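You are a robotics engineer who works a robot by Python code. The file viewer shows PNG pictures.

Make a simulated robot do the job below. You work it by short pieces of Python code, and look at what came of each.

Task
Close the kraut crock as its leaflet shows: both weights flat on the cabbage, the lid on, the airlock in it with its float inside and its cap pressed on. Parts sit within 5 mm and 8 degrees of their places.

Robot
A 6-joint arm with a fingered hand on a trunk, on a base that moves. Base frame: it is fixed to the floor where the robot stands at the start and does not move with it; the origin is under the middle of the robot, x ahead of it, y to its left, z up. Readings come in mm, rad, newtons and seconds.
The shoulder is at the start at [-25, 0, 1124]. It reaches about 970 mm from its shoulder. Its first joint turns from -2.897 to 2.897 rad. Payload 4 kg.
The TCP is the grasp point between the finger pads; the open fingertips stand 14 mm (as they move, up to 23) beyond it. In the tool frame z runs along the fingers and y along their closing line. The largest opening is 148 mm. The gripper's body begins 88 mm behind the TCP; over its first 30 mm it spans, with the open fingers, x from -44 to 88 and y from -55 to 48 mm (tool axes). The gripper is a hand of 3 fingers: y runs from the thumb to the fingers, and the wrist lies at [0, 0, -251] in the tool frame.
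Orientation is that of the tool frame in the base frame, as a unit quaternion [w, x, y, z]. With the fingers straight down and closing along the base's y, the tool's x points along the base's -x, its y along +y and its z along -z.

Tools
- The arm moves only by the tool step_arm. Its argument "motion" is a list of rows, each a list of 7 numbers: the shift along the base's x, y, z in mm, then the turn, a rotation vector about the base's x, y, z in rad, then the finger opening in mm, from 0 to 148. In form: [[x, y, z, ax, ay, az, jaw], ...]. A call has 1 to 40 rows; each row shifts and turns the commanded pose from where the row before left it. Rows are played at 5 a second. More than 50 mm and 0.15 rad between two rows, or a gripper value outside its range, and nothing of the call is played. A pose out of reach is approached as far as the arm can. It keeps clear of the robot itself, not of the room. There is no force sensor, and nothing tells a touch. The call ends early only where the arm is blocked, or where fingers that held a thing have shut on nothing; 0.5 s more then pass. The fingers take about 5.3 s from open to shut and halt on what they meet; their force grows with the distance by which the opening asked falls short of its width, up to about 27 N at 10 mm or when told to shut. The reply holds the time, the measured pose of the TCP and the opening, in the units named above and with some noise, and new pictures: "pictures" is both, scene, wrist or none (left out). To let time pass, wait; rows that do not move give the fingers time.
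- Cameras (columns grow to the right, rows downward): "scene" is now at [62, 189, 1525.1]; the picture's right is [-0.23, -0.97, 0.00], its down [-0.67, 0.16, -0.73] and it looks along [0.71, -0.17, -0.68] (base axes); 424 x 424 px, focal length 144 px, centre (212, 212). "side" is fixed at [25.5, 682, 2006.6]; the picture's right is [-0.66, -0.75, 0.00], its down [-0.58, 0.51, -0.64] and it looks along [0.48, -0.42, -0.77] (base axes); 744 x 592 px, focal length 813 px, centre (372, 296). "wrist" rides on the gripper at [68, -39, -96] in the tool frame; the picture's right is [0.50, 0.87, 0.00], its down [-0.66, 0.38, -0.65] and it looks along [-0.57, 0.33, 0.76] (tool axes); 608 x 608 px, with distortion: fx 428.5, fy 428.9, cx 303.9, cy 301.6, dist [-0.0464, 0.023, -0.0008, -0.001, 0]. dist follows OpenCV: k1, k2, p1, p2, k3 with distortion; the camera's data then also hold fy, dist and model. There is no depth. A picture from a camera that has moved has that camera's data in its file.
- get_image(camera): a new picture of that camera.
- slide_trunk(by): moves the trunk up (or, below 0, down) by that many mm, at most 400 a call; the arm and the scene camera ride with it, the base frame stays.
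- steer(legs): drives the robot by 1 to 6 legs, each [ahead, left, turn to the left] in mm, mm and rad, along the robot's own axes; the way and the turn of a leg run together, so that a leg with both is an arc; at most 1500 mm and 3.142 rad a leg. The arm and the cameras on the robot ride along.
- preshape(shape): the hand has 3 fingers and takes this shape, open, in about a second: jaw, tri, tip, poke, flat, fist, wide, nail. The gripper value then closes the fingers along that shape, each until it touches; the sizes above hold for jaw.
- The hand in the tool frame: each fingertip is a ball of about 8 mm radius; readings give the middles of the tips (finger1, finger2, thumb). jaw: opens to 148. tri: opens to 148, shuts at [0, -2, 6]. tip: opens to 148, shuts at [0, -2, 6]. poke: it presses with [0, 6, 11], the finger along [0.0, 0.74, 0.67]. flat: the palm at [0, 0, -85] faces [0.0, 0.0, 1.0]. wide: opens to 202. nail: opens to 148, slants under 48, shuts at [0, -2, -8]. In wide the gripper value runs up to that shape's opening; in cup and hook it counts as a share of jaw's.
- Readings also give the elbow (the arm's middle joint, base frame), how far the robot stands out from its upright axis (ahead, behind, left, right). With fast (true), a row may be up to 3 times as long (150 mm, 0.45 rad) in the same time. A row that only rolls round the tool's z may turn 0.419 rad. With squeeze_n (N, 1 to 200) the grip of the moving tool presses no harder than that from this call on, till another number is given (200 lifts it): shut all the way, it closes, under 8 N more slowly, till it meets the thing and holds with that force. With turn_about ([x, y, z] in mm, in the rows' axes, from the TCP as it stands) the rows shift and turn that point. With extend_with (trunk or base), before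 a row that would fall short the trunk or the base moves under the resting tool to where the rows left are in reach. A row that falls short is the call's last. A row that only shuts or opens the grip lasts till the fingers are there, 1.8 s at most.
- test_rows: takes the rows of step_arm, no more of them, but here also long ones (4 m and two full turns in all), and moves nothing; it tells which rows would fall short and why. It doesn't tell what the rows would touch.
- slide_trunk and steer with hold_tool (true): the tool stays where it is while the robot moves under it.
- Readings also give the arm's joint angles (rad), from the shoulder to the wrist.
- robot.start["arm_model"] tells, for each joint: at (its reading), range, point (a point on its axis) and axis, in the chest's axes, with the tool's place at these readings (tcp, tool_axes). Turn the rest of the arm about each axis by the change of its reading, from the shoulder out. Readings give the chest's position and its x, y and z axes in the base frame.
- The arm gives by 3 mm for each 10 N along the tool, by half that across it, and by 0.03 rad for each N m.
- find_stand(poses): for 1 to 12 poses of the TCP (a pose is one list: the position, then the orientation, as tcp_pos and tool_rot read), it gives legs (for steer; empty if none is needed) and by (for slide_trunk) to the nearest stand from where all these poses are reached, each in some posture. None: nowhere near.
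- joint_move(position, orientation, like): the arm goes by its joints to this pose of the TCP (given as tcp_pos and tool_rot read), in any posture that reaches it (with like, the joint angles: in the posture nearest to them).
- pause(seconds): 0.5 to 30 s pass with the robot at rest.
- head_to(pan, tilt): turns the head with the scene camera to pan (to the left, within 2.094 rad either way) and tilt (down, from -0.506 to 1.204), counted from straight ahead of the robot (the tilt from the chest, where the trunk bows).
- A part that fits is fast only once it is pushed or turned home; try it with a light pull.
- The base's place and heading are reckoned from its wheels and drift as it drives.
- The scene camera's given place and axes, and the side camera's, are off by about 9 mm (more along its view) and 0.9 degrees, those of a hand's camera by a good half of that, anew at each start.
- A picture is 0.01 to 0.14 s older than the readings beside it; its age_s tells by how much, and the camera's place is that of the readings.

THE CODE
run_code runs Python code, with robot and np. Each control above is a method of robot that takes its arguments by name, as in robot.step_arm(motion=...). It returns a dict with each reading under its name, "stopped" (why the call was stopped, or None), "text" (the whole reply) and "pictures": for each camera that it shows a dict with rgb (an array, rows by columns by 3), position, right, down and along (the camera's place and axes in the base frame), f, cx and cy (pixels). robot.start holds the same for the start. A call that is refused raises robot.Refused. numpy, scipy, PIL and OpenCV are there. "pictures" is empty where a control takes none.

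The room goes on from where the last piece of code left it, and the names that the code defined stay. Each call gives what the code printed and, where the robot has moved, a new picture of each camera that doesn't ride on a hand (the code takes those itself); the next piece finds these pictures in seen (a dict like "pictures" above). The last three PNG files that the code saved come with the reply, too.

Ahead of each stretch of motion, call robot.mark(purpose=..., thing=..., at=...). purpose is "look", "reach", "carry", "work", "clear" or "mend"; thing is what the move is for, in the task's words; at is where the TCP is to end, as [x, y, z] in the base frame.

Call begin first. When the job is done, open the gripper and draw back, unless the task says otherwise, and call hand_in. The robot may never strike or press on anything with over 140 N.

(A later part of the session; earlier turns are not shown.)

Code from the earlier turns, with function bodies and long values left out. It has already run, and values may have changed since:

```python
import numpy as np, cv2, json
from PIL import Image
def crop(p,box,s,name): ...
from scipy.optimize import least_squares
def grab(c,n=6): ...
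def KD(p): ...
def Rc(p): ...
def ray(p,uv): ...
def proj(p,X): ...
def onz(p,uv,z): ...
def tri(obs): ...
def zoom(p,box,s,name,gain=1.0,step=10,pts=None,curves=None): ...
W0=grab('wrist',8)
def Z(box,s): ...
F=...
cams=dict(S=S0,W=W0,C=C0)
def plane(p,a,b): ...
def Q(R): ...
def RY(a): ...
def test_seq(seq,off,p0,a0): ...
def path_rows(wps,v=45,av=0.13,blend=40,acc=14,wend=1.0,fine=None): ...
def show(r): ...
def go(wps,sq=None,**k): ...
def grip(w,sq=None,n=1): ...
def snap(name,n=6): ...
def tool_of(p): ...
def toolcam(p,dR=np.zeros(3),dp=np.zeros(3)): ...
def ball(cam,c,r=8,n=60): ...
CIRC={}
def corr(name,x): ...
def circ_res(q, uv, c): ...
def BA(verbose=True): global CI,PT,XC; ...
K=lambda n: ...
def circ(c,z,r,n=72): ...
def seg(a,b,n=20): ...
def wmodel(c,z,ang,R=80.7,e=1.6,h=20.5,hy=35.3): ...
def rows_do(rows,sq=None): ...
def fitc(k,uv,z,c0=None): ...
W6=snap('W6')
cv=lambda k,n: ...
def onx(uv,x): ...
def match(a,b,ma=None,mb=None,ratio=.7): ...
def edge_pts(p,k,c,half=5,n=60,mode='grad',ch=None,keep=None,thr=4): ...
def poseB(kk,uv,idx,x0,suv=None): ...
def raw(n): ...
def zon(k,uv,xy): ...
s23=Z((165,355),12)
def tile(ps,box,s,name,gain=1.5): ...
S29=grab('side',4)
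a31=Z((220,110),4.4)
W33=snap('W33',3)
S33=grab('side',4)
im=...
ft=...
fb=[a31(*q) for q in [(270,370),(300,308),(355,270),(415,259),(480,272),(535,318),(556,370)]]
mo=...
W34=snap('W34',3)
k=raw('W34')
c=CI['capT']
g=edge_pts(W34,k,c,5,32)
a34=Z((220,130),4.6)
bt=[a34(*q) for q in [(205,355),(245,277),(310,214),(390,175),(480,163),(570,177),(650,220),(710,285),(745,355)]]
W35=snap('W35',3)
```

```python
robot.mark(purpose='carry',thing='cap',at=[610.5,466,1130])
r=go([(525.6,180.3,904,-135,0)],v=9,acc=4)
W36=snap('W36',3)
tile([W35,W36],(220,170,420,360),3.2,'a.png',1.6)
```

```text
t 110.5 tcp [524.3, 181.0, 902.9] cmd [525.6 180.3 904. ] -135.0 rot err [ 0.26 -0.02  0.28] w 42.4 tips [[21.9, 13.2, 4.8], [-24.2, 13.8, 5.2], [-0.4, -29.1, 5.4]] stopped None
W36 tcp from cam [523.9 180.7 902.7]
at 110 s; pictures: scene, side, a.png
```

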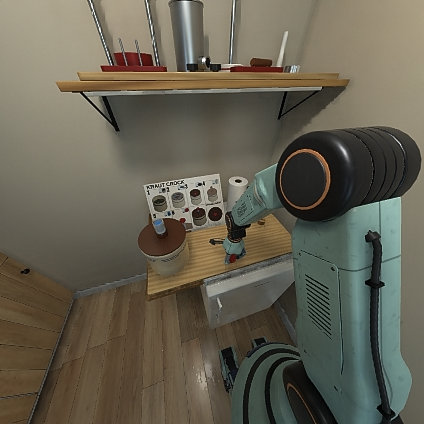

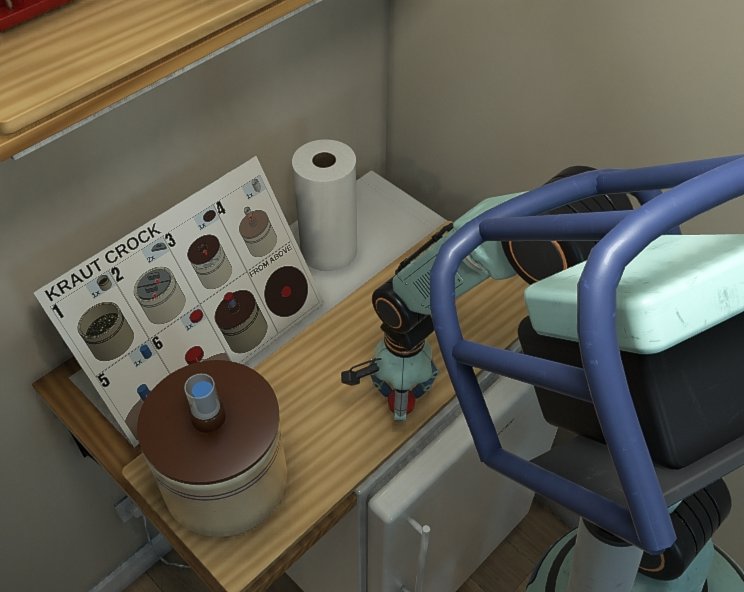

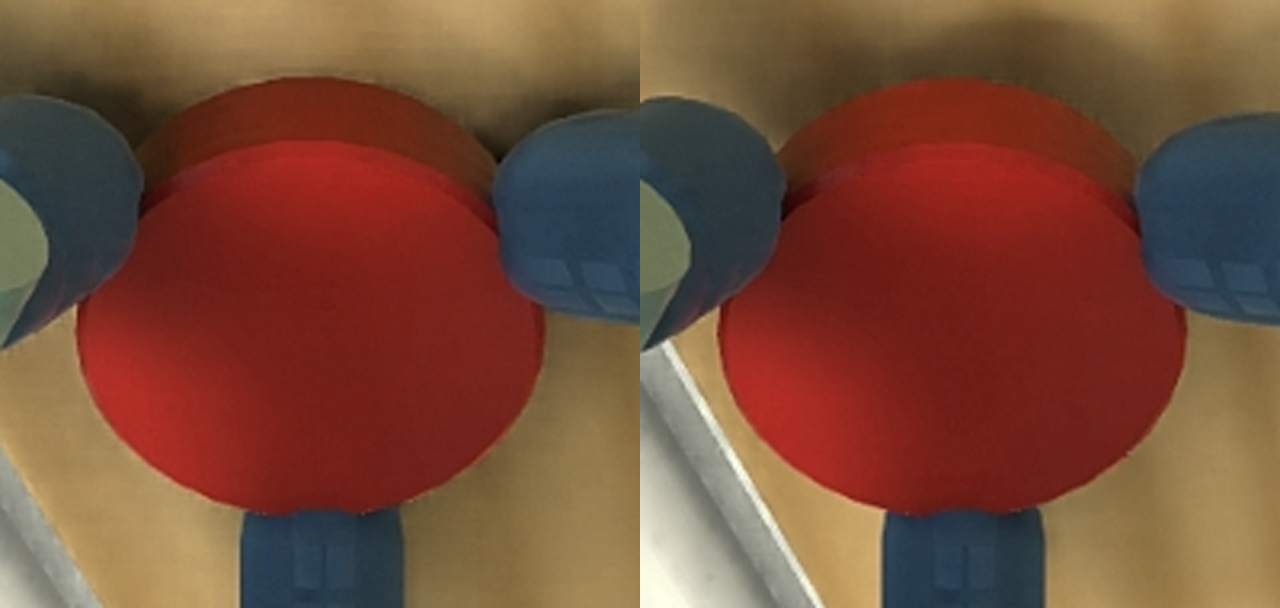

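```python
r=go([(528,186,1172,-135,0),(612,465,1178,-135,0),(612,465,1156,-135,0)],v=38,acc=7,blend=125)
W37=snap('W37',4);S37=grab('side',6)
zoom(W37,(220,110,430,350),4.4,'a.png',1.4);zoom(S37,(160,340,240,440),10,'b.png',1.6,step=5)
```

```text
t 114.8 tcp [610.8, 465.0, 1156.2] cmd [ 612.  465. 1156.] -135.0 rot err [ 0.26 -0.02  0.28] w 42.1 tips [[21.9, 13.2, 4.8], [-24.2, 13.8, 5.2], [-0.4, -29.1, 5.4]] stopped None
W37 tcp from cam [ 610.6  464.3 1156.7]
at 115 s; pictures: scene, side, a.png, b.png
```

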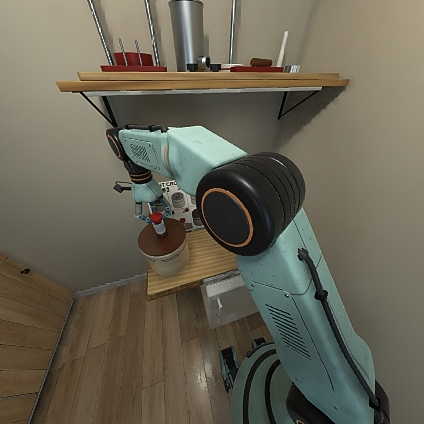

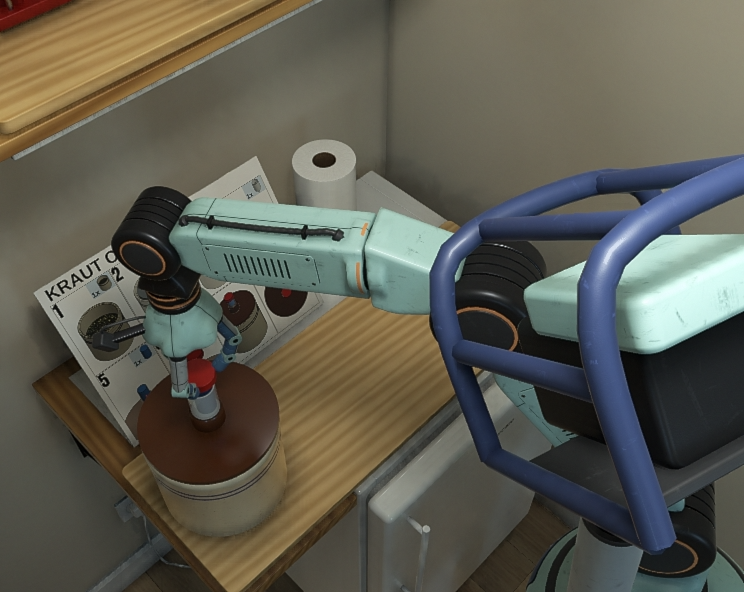

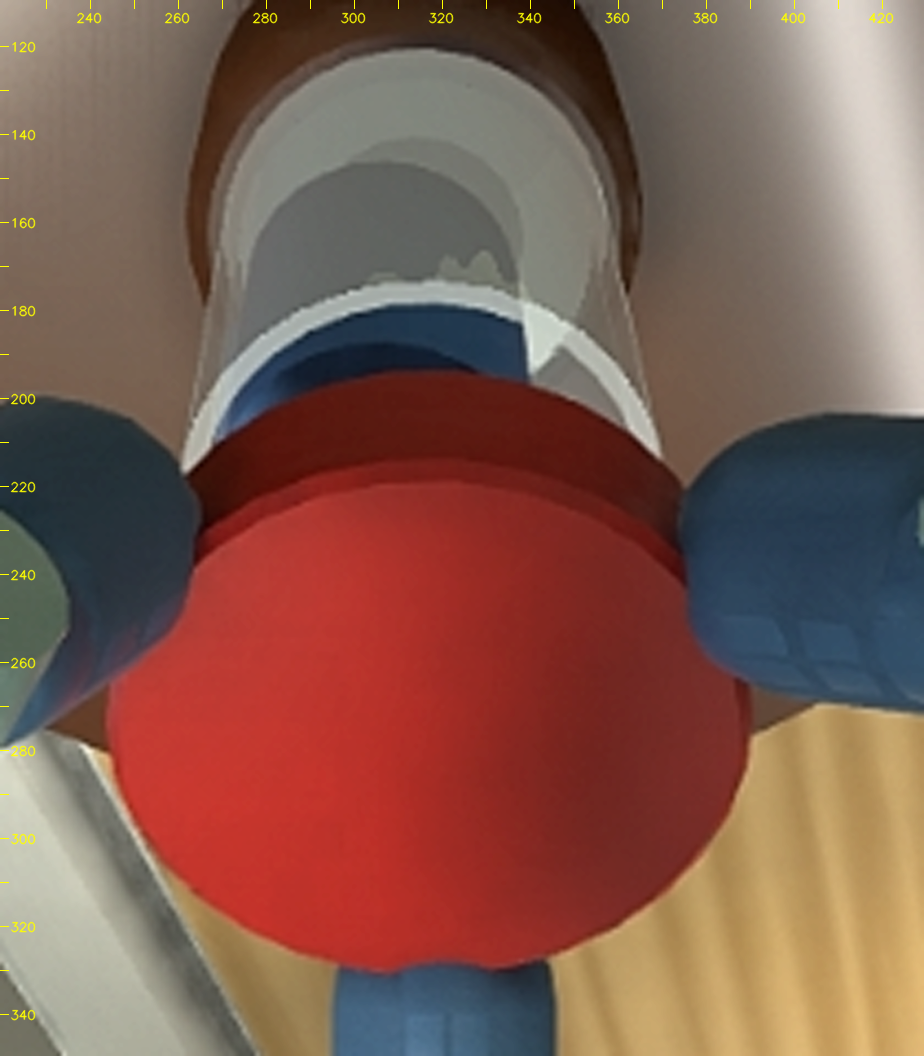

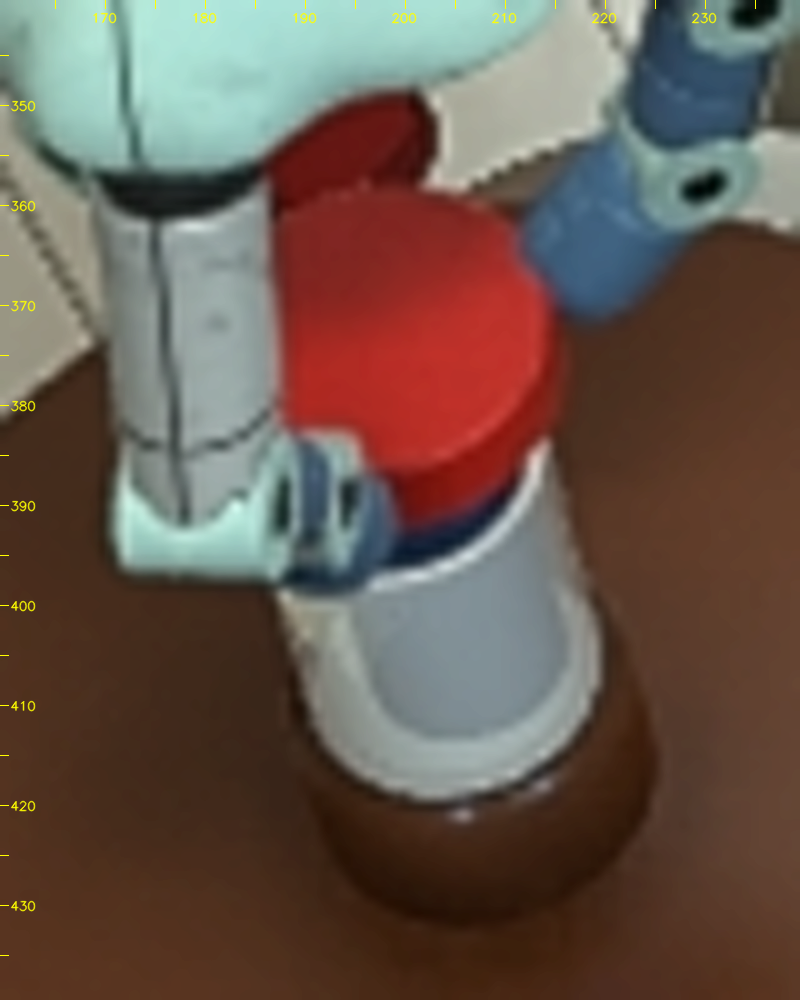

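```python
k=raw('W37');t=k['tool'][0];s37=Z((160,340),10)
def fitR(k,uv,z,R):
    X=onz(k,uv,z);s=least_squares(lambda c:np.linalg.norm(X[:,:2]-c,axis=1)-R,[610,465]);return s.x.round(2),np.std(s.fun).round(2)
mo=[a31(*q) for q in [(184,455),(210,390),(265,328),(340,292),(425,281),(510,292),(585,332),(638,392),(662,450)]]
ab=[a31(*q) for q in [(226,190),(262,122),(330,66),(418,48),(505,66),(572,122),(606,190)]]
cb=[a31(*q) for q in [(190,472),(250,420),(340,380),(430,369),(520,381),(610,422),(678,485)]]
ct=[a31(*q) for q in [(106,725),(130,830),(200,915),(290,960),(570,955),(660,905),(725,825),(751,730),(215,540),(310,480),(430,459),(550,480),(660,550)]]
for z in (1121,1122,1123): print('mouth',z,fitc(k,mo,z),fitR(k,mo,z,19.65),'base',fitR(k,ab,z-51.3,19.65))
for dz in (4,5,6): print('cap',dz,fitc(k,ct,t[2]-dz),'bot',fitR(k,cb,t[2]-dz-11.5,22.35))
capS=[s37(*q) for q in [(290,215),(380,188),(470,200),(552,310),(535,390),(480,448),(400,470)]]
mouthS=[s23(*q) for q in [(226,385),(270,280),(430,217),(560,262),(602,355),(555,460),(395,530),(265,480)]]
for dz in (4,5,6): print('side cap',fitc(K('S'),capS,t[2]-dz+.5))
print('side mouth',fitc(K('S'),mouthS,1122))
```

```text
mouth 1121 (array([608.62, 463.63,  20.  ]), 0.09) (array([608.73, 464.06]), np.float64(0.15)) base (array([609.02, 464.71]), np.float64(0.18))
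mouth 1122 (array([608.75, 464.21,  19.85]), 0.09) (array([608.81, 464.46]), np.float64(0.12)) base (array([609.08, 464.99]), np.float64(0.14))
mouth 1123 (array([608.88, 464.79,  19.71]), 0.09) (array([608.89, 464.86]), np.float64(0.09)) base (array([609.14, 465.28]), np.float64(0.11))
cap 4 (array([608.36, 462.98,  22.62]), 0.28) bot (array([608.61, 463.85]), np.float64(0.14))
cap 5 (array([608.19, 462.21,  22.84]), 0.28) bot (array([608.52, 463.38]), np.float64(0.11))
cap 6 (array([608.02, 461.45,  23.05]), 0.29) bot (array([608.43, 462.92]), np.float64(0.09))
side cap (array([606.89, 465.16,  22.44]), 0.49)
side cap (array([607.57, 464.9 ,  22.47]), 0.49)
side cap (array([608.25, 464.64,  22.49]), 0.49)
side mouth (array([609.85, 466.33,  20.15]), 0.27)
at 115 s; pictures: none, as the robot has not moved
```

```python
kS=K('S')
def arcpts(p,k,c,a0,a1,half=2.5,n=96):
    # a0..a1: degrees, measured from the direction toward the camera
    az=np.degrees(np.arctan2(k['position'][1]-c[1],k['position'][0]-c[0]))
    pts=edge_pts(p,k,np.array(c,float),half,n);X=onz(k,pts,c[2]);a=(np.degrees(np.arctan2(X[:,1]-c[1],X[:,0]-c[0]))-az-a0)%360
    return [q for q,aa in zip(pts,a) if aa<=a1-a0]
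# cap shape from W34 (on the board)
k34=raw('W34')
o34=[(arcpts(W34,k34,[525.04,180.6,877.5,22.38],-100,100,1.5),1),(arcpts(W34,k34,[525.04,180.6,877.5,22.38],150,210,1.5),0),(arcpts(W34,k34,[525.1,181.3,865,21.5],-65,65,2),2),(arcpts(W34,k34,[525.04,180.6,878.6,21.4],-40,40,1.5),0)]
def f(x): 
    rings=[(x[2],x[5]),(877.5,x[4]),(x[3],x[4])]
    return np.concatenate([circ_res(k34,uv,np.r_[x[:2],rings[i]]) for uv,i in o34 if len(uv)]+[[(x[2]-877.5)-(x[4]-x[5])]])
s=least_squares(f,[525,180.6,878.6,866,22.4,21.4],loss='soft_l1',f_scale=.5);print(s.x.round(2),np.std(s.fun));h0,h2,R1,Rf=s.x[2]-877.5,s.x[3]-877.5,s.x[4],s.x[5]
zc_=t[2]-4
oc=[(k,arcpts(W37,k,[608.36,462.98,zc_,22.62],-38,38,2),1),(k,arcpts(W37,k,[608.36,462.98,zc_,22.62],80,110,2),1),(k,arcpts(W37,k,[608.36,462.98,zc_,22.62],-110,-80,2),1),
    (k,arcpts(W37,k,[608.36,462.98,zc_,22.62],140,158,2),0),(k,arcpts(W37,k,[608.36,462.98,zc_,22.62],-158,-140,2),0),(k,arcpts(W37,k,[608.61,463.85,zc_-11.5,22.35],-45,45,2),2),
    (kS,arcpts(S37,kS,[606.9,465.2,zc_+.5,22.4],155,215,1.5),0),(kS,arcpts(S37,kS,[606.9,465.2,zc_-11,22.4],25,90,1.5),2)]
def f(x): 
    rings=[(x[2]+h0,Rf),(x[2],R1),(x[2]+h2,R1)]
    return np.concatenate([circ_res(kk,uv,np.r_[x[:2],rings[i]]) for kk,uv,i in oc if len(uv)])
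s=least_squares(f,[608,463,zc_],loss='soft_l1',f_scale=.5);cap=s.x;print('cap',cap.round(2),np.std(s.fun),[len(o[1]) for o in oc])
om=[(k,arcpts(W37,k,[608.8,464.5,1122,19.75],-70,70,1.5),19.62),(k,arcpts(W37,k,[608.8,464.5,1122,17.95],-55,20,1.5),17.9),(kS,edge_pts(S29,kS,np.r_[609.85,466.33,1122,19],2,48,mode='ridge'),18.76)]
s=least_squares(lambda x:np.concatenate([circ_res(kk,uv,np.r_[x,R]) for kk,uv,R in om]),[609,465,1122],loss='soft_l1',f_scale=.5);mouthc=s.x;print('mouth',mouthc.round(2),np.std(s.fun),'offset',(mouthc-cap).round(2))
zoom(S37,(175,350,225,405),16,'b.png',1.6,step=5,pts=oc[-1][1]+oc[-2][1],curves=[proj(kS,circ(cap,cap[2]+h,R)) for h,R in ((h0,Rf),(h2,R1))]+[proj(kS,circ(mouthc,mouthc[2],18.76))])
zoom(W37,(230,160,410,340),5,'a.png',1.4,curves=[proj(k,circ(cap,cap[2]+h,R)) for h,R in ((h0,Rf),(0,R1),(h2,R1))]+[proj(k,circ(mouthc,mouthc[2],19.62))])
```

```text
[525.05 180.51 878.53 865.5   22.46  21.46] 0.20037319485193647
cap [ 608.55  463.43 1152.5 ] 0.4857452733390568 [19, 6, 8, 0, 5, 24, 13, 11]
mouth [ 608.84  464.96 1123.54] 0.7455195435259673 offset [  0.29   1.53 -28.97]
at 115 s; pictures: b.png, a.png
```

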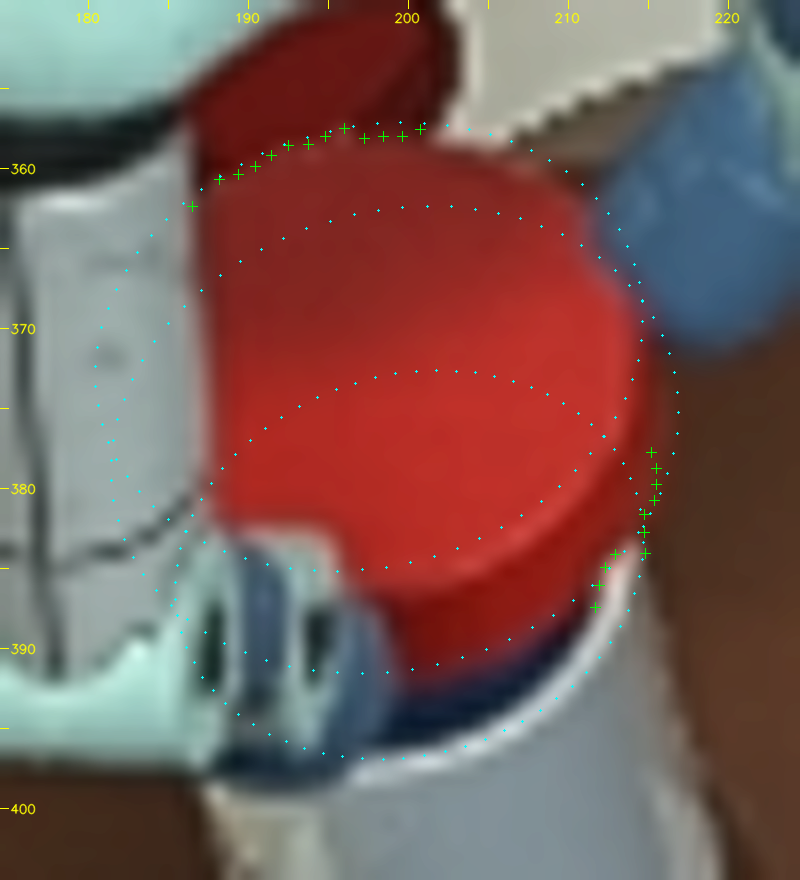

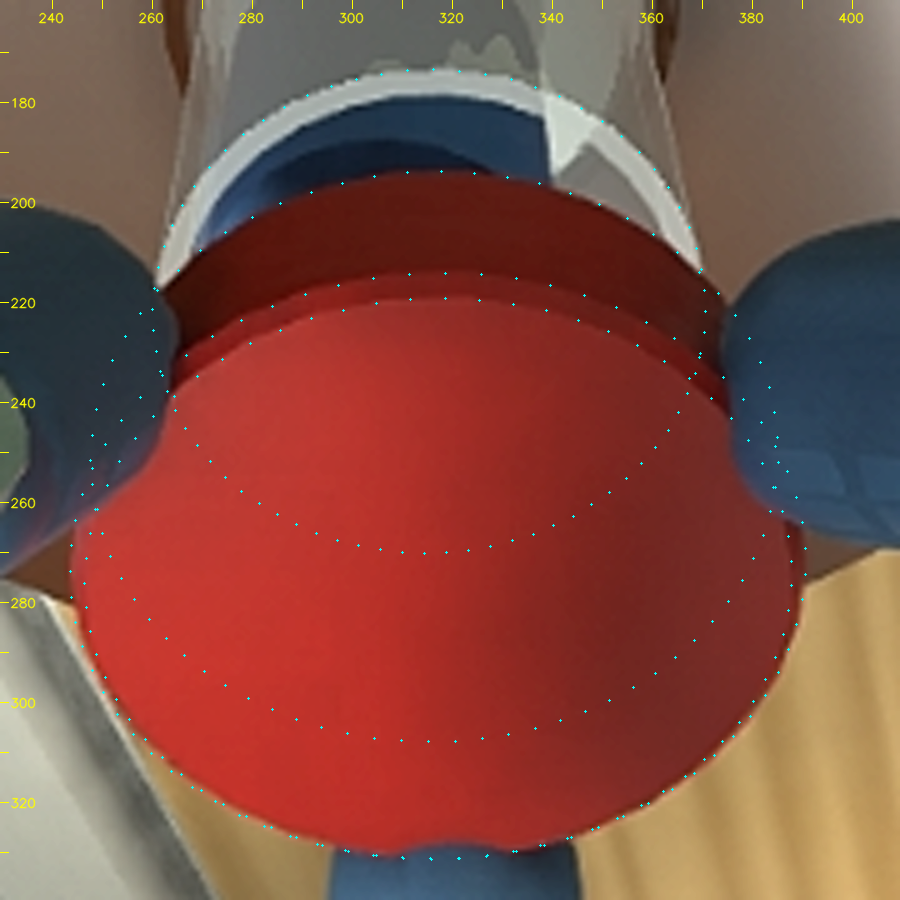

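```python
r=rows_do([[.3,1.0,-4,0,0,0,0],[.1,.4,-6,0,0,0,0],[0,0,-5,0,0,0,0],[0,0,-4,0,0,0,0],[0,0,-3,0,0,0,0],[0,0,-3,0,0,0,0]])
W38=snap('W38',3);S38=grab('side',4)
tile([W37,W38],(220,120,420,350),3.2,'a.png',1.5);zoom(S38,(160,340,240,440),10,'b.png',1.6,step=5)
```

```text
t 116.2 tcp [612.0, 467.8, 1131.2] cmd [ 612.4  466.4 1131. ] -135.0 rot err [ 0.26 -0.02  0.28] w 42.1 tips [[23.2, 12.8, 5.2], [-24.2, 13.8, 5.2], [0.5, -28.1, 5.2]] stopped None
W38 tcp from cam [ 611.6  466.9 1131.4]
at 116 s; pictures: scene, side, a.png, b.png
```

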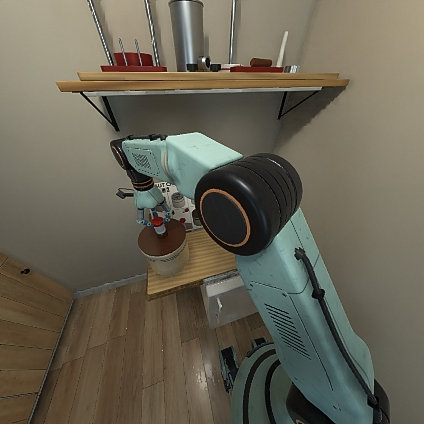

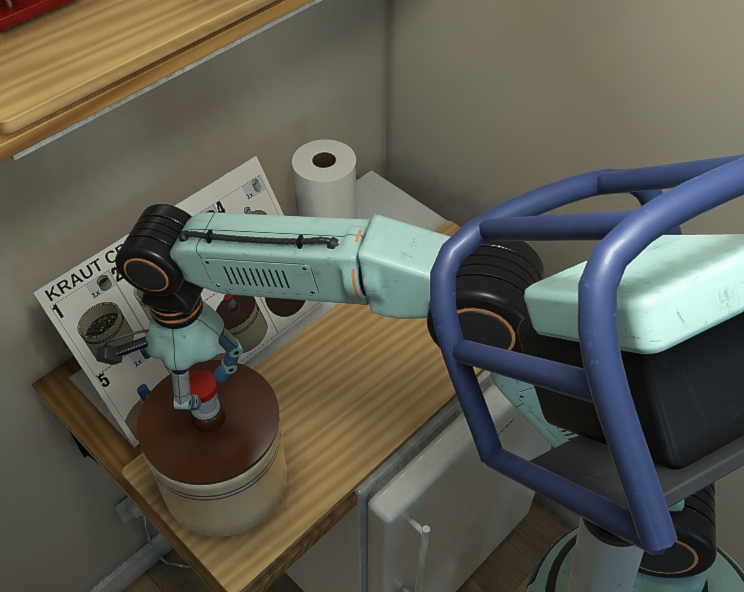

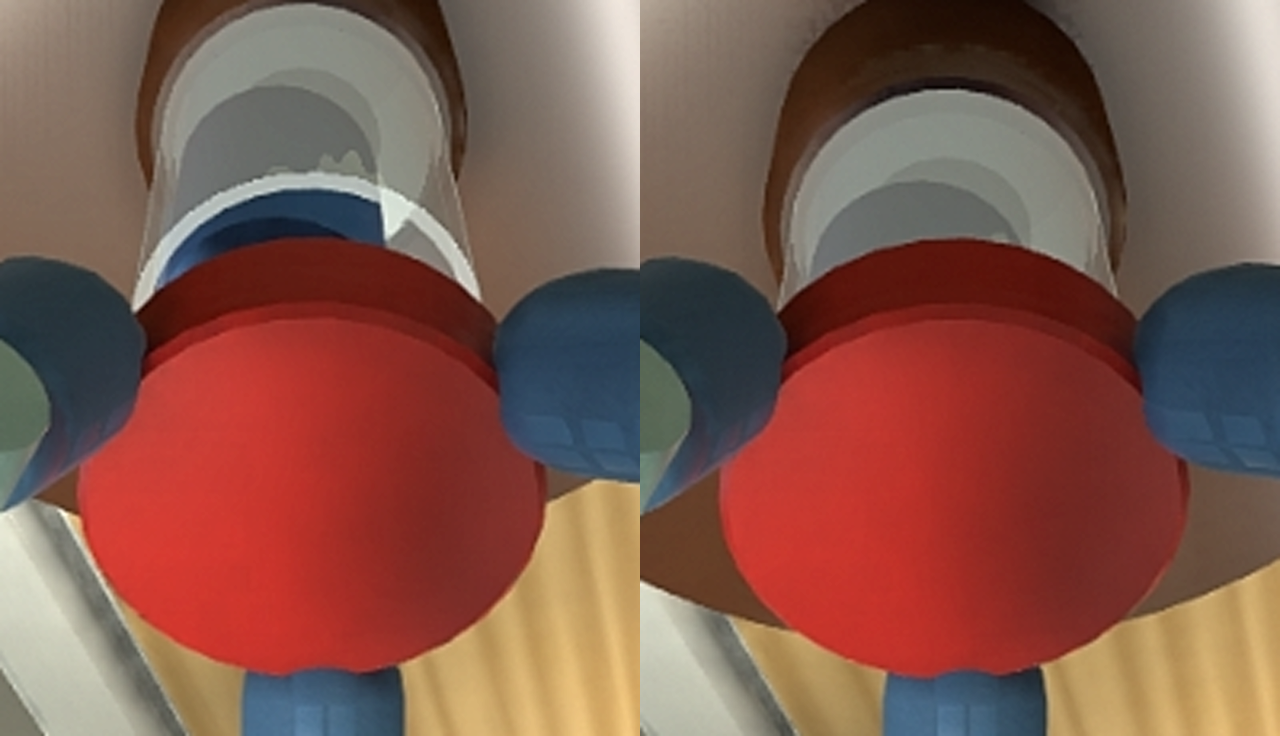

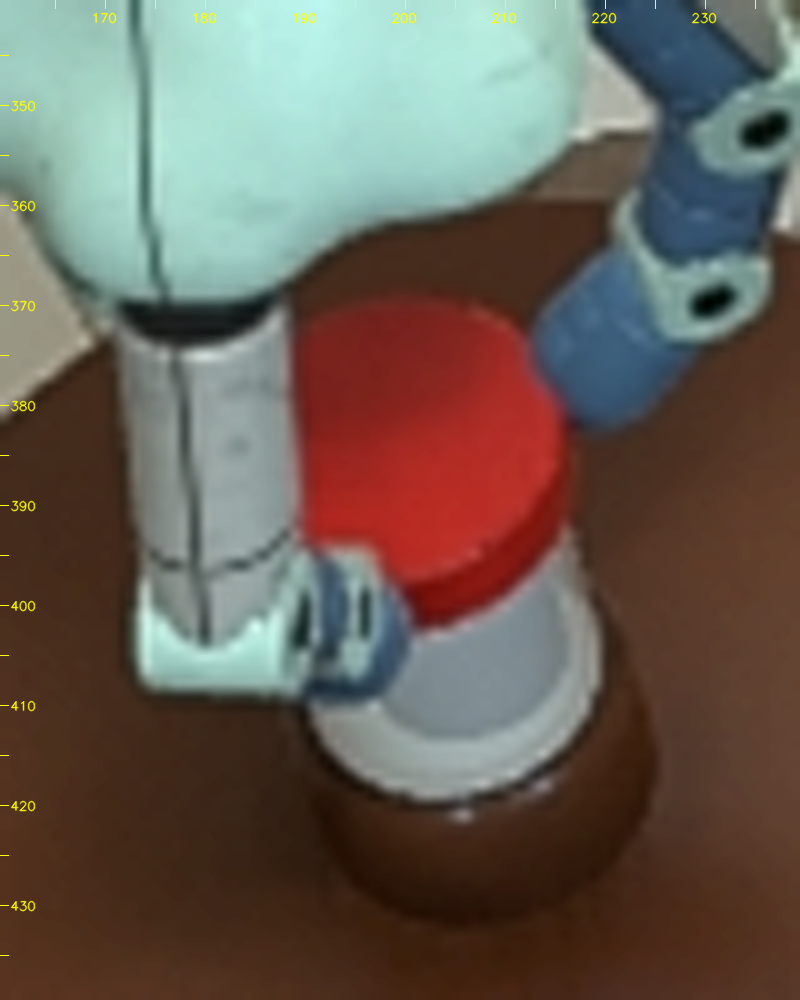

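```python
robot.mark(purpose='work',thing='cap',at=[612,466.5,1127.5])
r=rows_do([[0,0,-3,0,0,0,0],[0,0,-3,0,0,0,0],[0,0,-3,0,0,0,0],[0,0,-2,0,0,0,0]])
W39=snap('W39',3);S39=grab('side',4)
tile([W38,W39],(220,120,420,350),3.2,'a.png',1.5);tile([S38,S39],(160,350,240,440),8,'b.png',1.6)
```

```text
t 117.2 tcp [610.2, 468.4, 1128.1] cmd [ 612.4  466.4 1120. ] -135.0 rot err [ 0.34 -0.23  0.18] w 42.4 tips [[22.6, 12.3, 4.8], [-23.1, 14.1, 4.3], [0.5, -28.1, 5.2]] stopped None
W39 tcp from cam [ 610.9  466.5 1127.9]
at 117 s; pictures: scene, side, a.png, b.png
```

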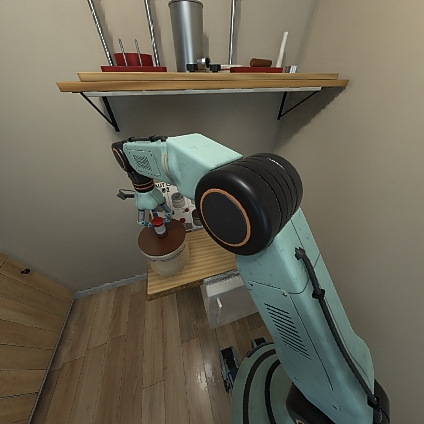

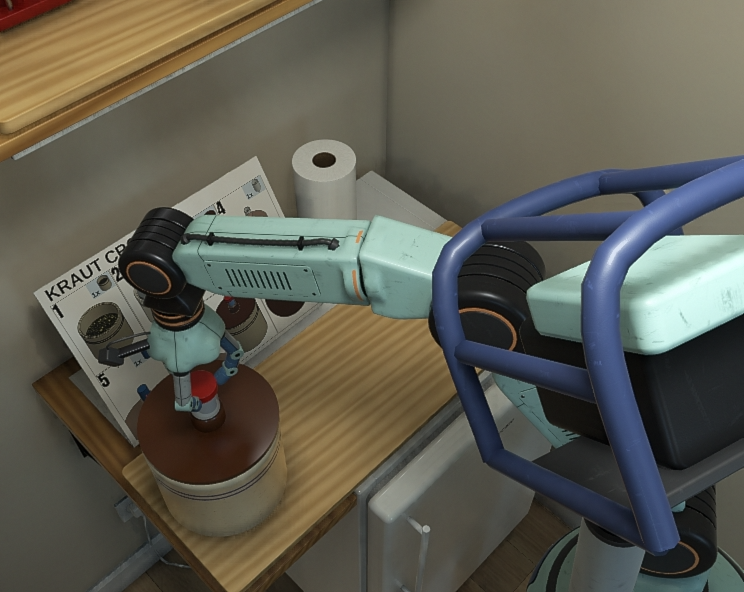

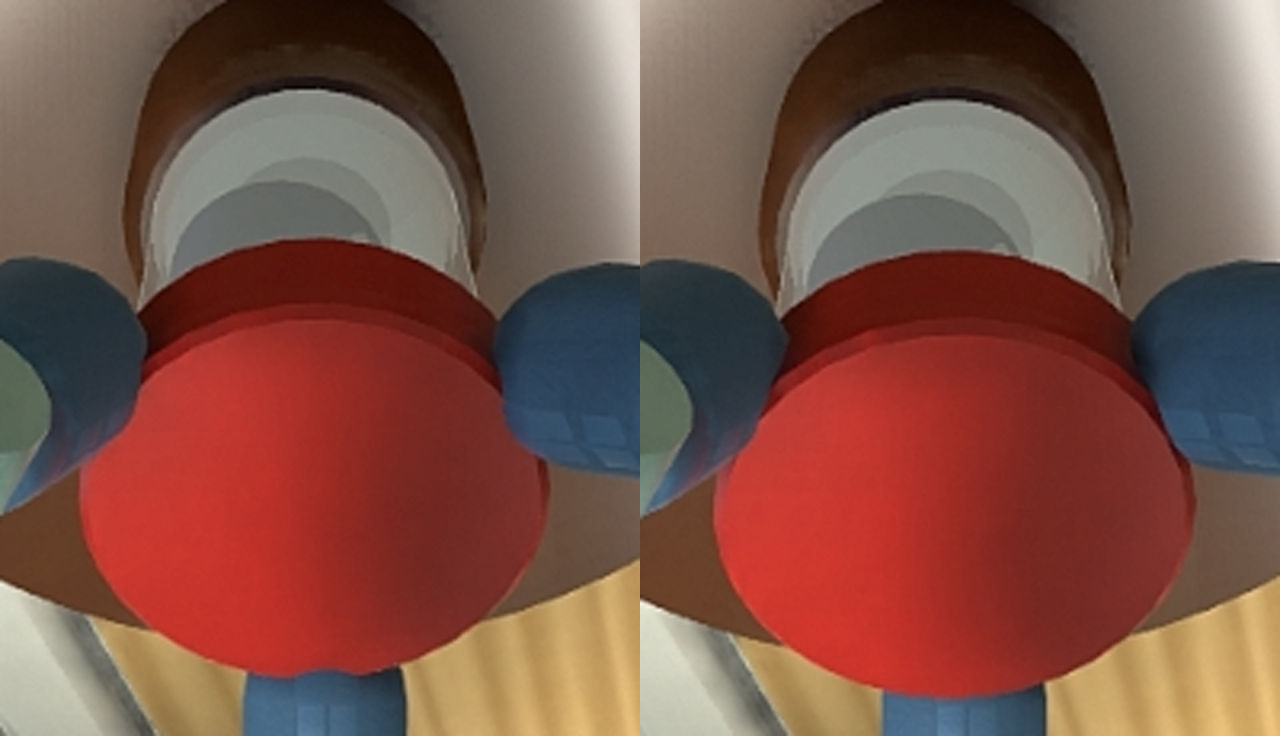

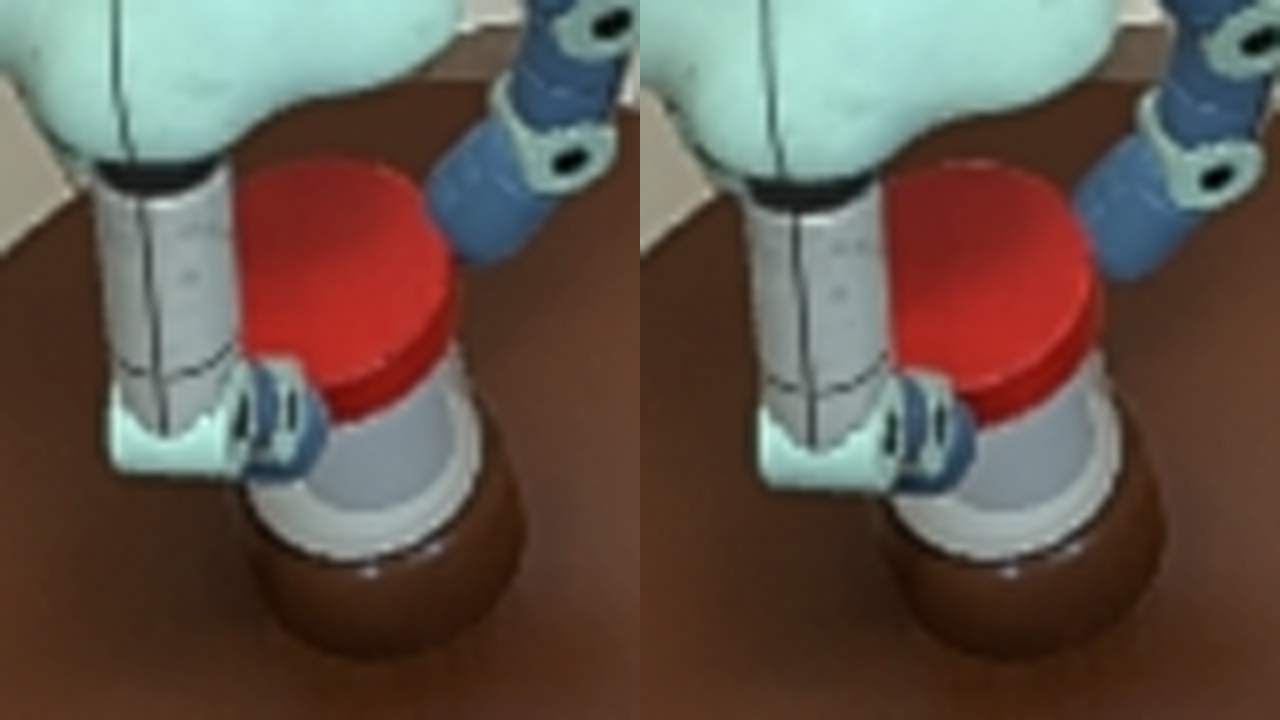

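```python
r=rows_do([[-.6,.3,4,0,0,0,0],[0,0,4,0,0,0,0],[0,0,2,0,0,0,0],[0,0,1.5,0,0,0,0]])
W40=snap('W40',3);S40=grab('side',4)
tile([W39,W40],(220,120,420,350),3.2,'a.png',1.5);tile([S39,S40],(130,350,290,500),4,'b.png',1.6)
def edges_col(p,u0=314,u1=320):
    col=p['rgb'][:,u0:u1].astype(float).mean(1);g=np.linalg.norm(np.gradient(col,axis=0),axis=1);o=[]
    for a,b in ((140,160),(185,205),(322,345)):
        i=a+g[a:b].argmax();w=g[i-1:i+2];o.append(round(i+(w[2]-w[0])/w.sum(),2))
    return o
for p in (W38,W39,W40): print(edges_col(p))
```

```text
t 118.2 tcp [611.6, 467.9, 1129.4] cmd [ 611.8  466.7 1131.5] -135.0 rot err [0.11 0.04 0.28] w 41.9 tips [[23.2, 14.2, 5.5], [-23.1, 14.3, 5.2], [0.5, -28.1, 5.2]] stopped None
W40 tcp from cam [ 611.3  467.7 1129.5]
[np.float64(147.43), np.float64(194.15), np.float64(329.14)]
[np.float64(150.78), np.float64(197.89), np.float64(337.93)]
[np.float64(148.47), np.float64(194.97), np.float64(331.93)]
at 118 s; pictures: scene, side, a.png, b.png
```

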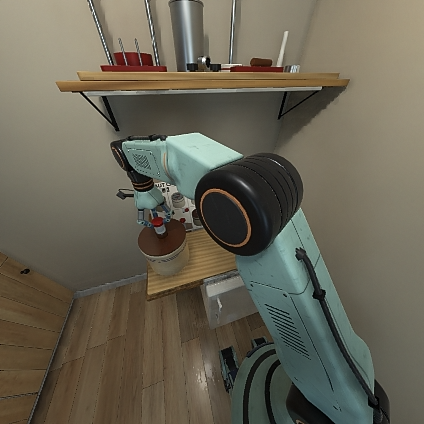

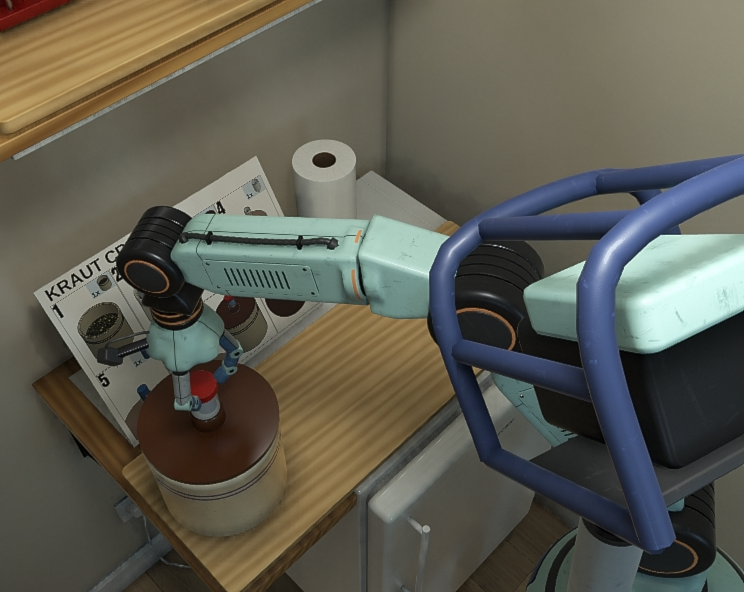

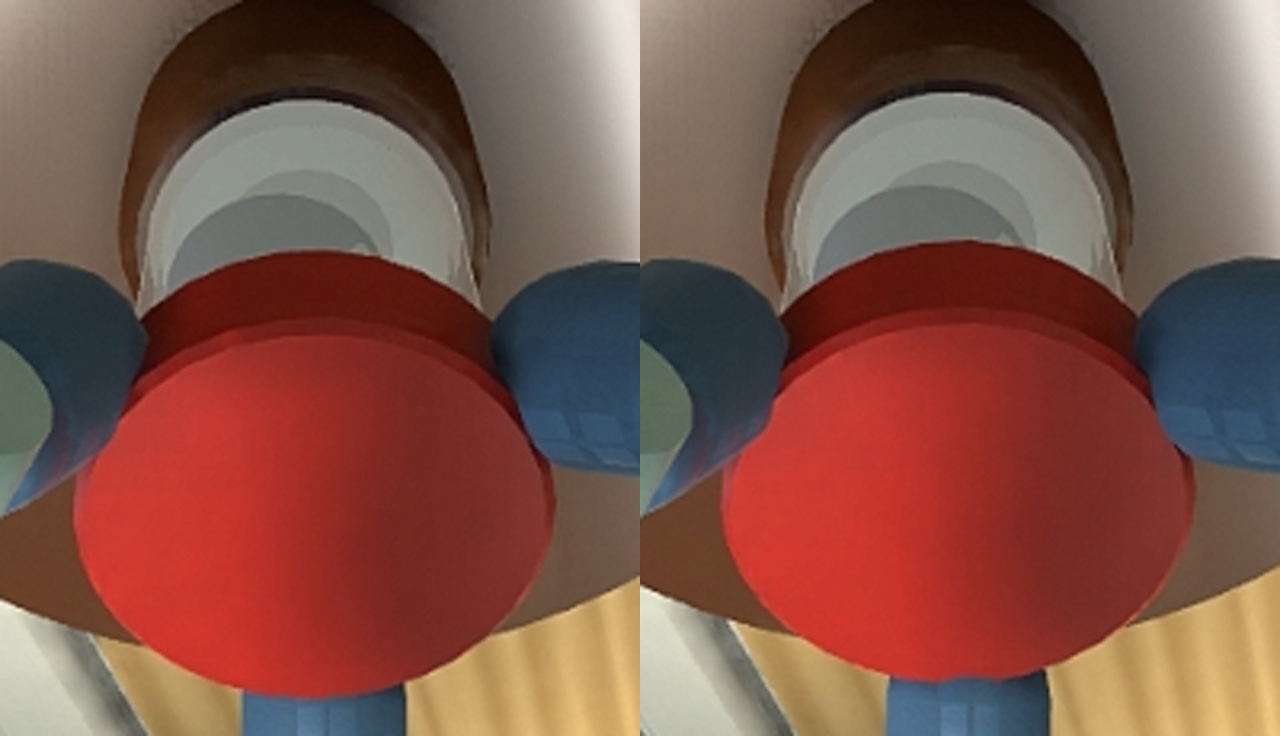

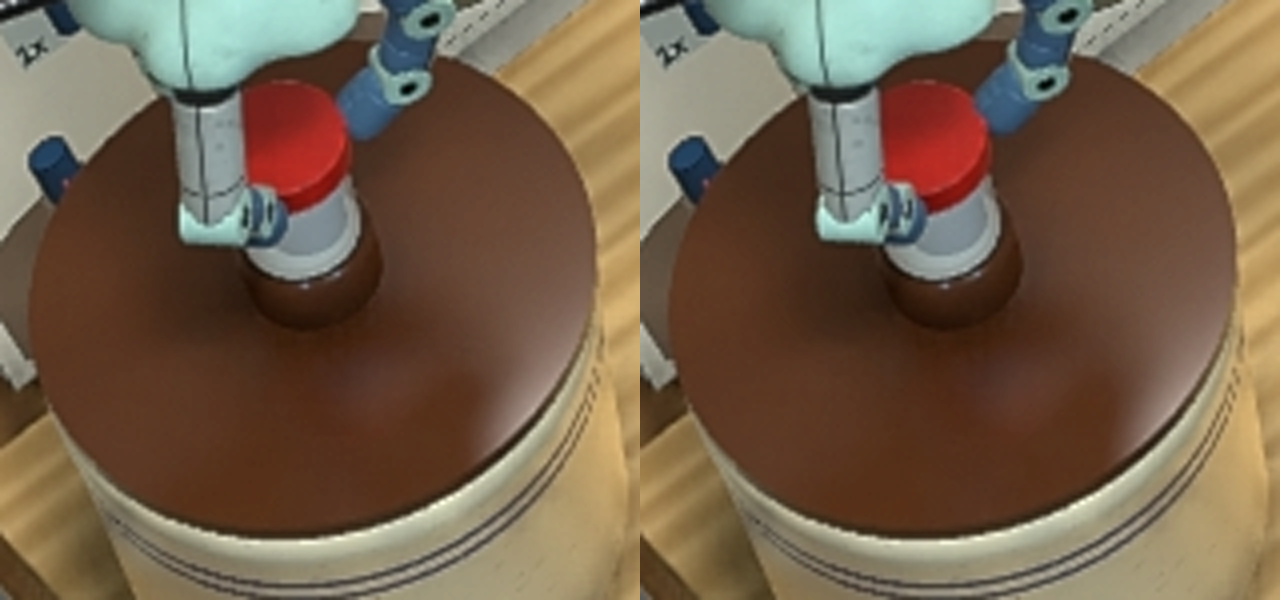

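```python
r=rows_do([[0,0,2,0,0,0,0]])
W41=snap('W41',3);S41=grab('side',4)
tile([W40,W41],(220,120,420,350),3.2,'a.png',1.5);tile([S40,S41],(130,350,290,500),4,'b.png',1.6)
for p in (W38,W39,W40,W41): print(edges_col(p))
```

```text
t 118.7 tcp [611.8, 468.0, 1130.4] cmd [ 611.8  466.7 1133.5] -135.0 rot err [0.   0.   0.28] w 41.3 tips [[23.2, 14.2, 5.5], [-23.9, 13.5, 4.9], [0.5, -28.1, 5.2]] stopped None
W41 tcp from cam [ 610.4  467.9 1130.3]
[np.float64(147.43), np.float64(194.15), np.float64(329.14)]
[np.float64(150.78), np.float64(197.89), np.float64(337.93)]
[np.float64(148.47), np.float64(194.97), np.float64(331.93)]
[np.float64(148.45), np.float64(194.37), np.float64(329.08)]
at 119 s; pictures: scene, side, a.png, b.png
```

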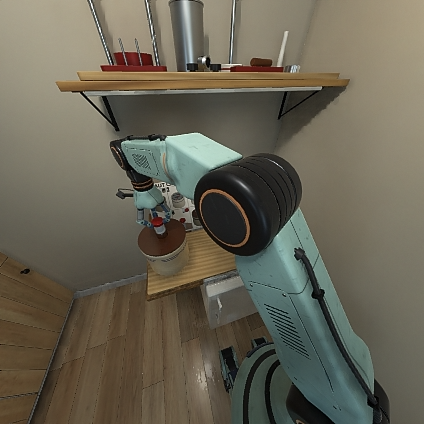

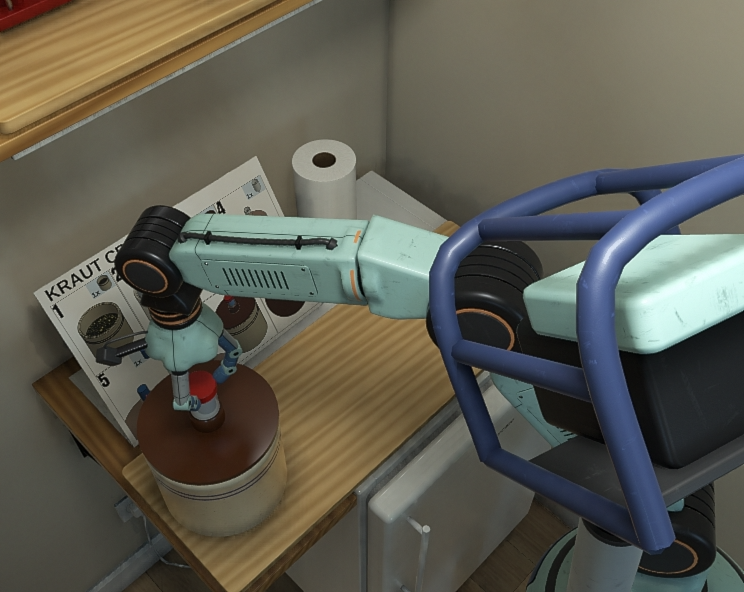

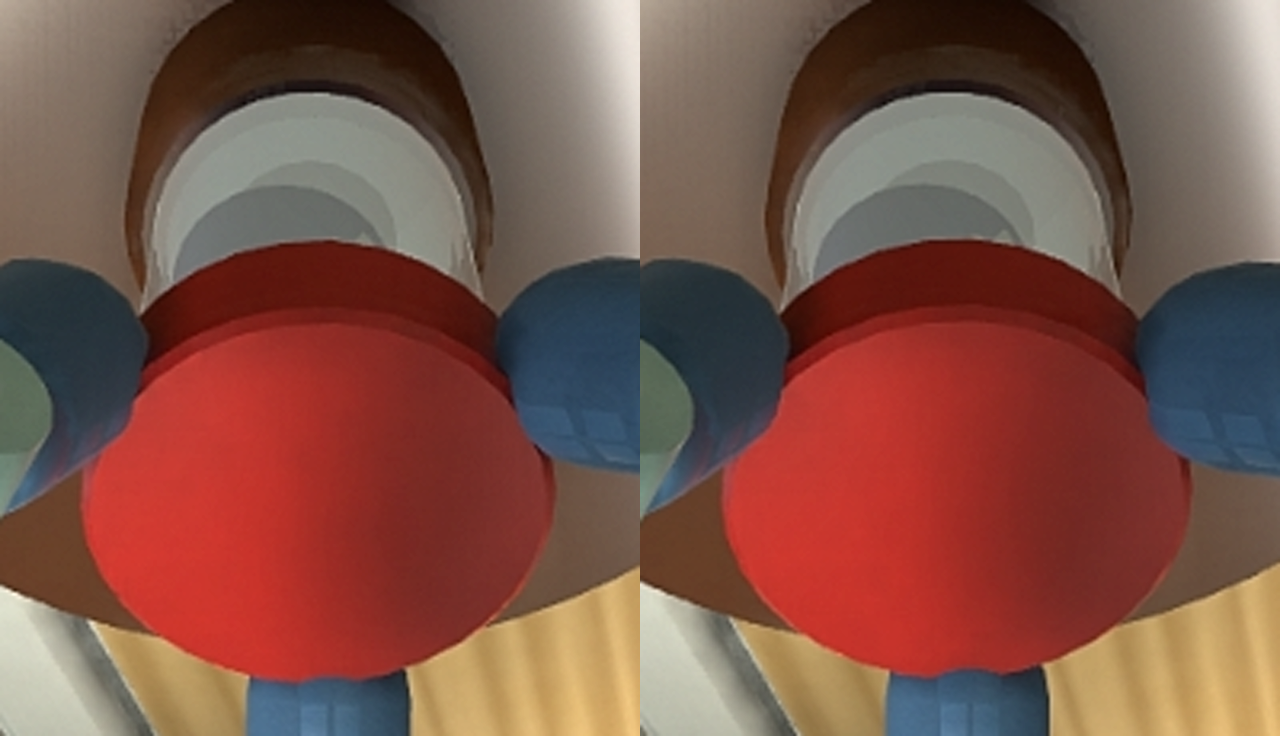

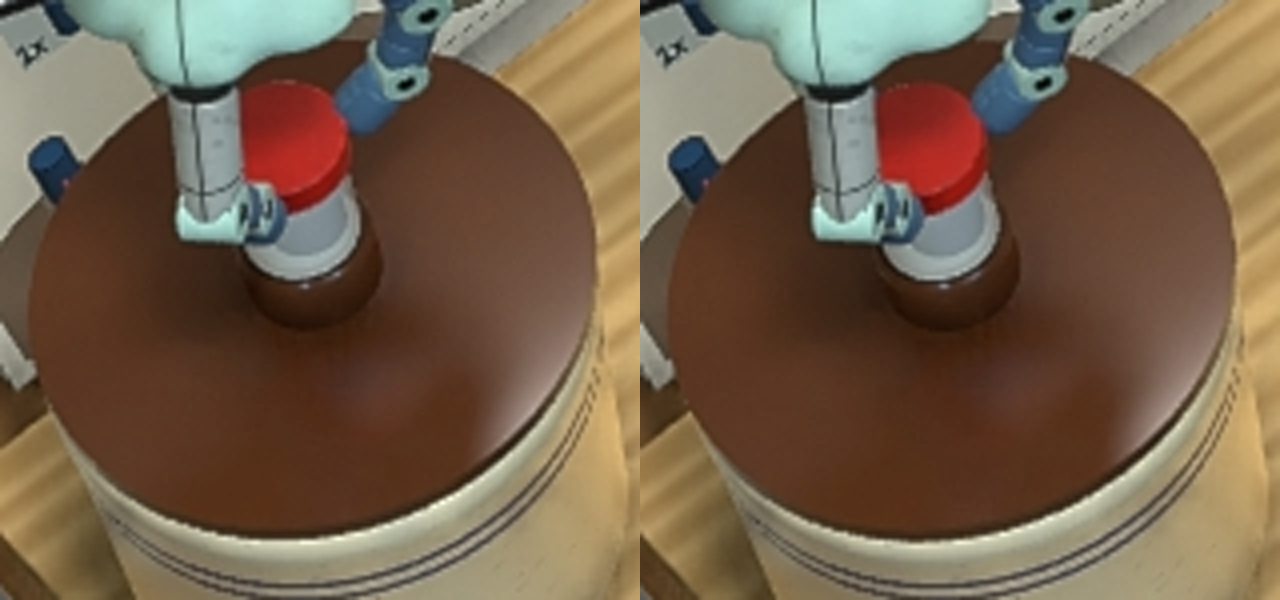

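```python
robot.mark(purpose='clear',thing='cap',at=[560,250,1180])
r=rows_do([[0,-.3,-2.5,0,0,0,0],[0,0,-2.5,0,0,0,0],[0,0,0,0,0,0,64]])
W42=snap('W42',3)
assert r['width']>55
r=go([(611.8,466.4,1178,-135,64),(560,250,1182,-135,70)],v=38,acc=10,blend=24)
W43=snap('W43',3);S43=grab('side',8);C43=grab('scene',8)
zoom(W42,(220,110,430,350),4.4,'a.png',1.4);zoom(S43,(115,330,305,540),5.2,'b.png',1.5);zoom(C43,(125,200,205,285),11,'c.png',1.4)
```

```text
t 120.1 tcp [610.0, 468.4, 1128.0] cmd [ 611.8  466.4 1128.5] -135.0 rot err [0.11 0.04 0.28] w 64.1 tips [[35.0, 19.6, 5.7], [-35.0, 19.6, 5.2], [-0.1, -39.9, 6.2]] stopped None
W42 tcp from cam [ 609.6  467.  1128. ]
t 122.8 tcp [558.9, 251.5, 1180.8] cmd [ 560.  250. 1182.] -135.0 rot err [ 0.26 -0.02  0.28] w 68.2 tips [[37.0, 20.4, 6.1], [-36.2, 21.8, 5.9], [0.3, -42.9, 6.1]] stopped None
W43 tcp from cam [ 558.6  251.8 1180.3]
at 123 s; pictures: scene, side, a.png, b.png, c.png
```

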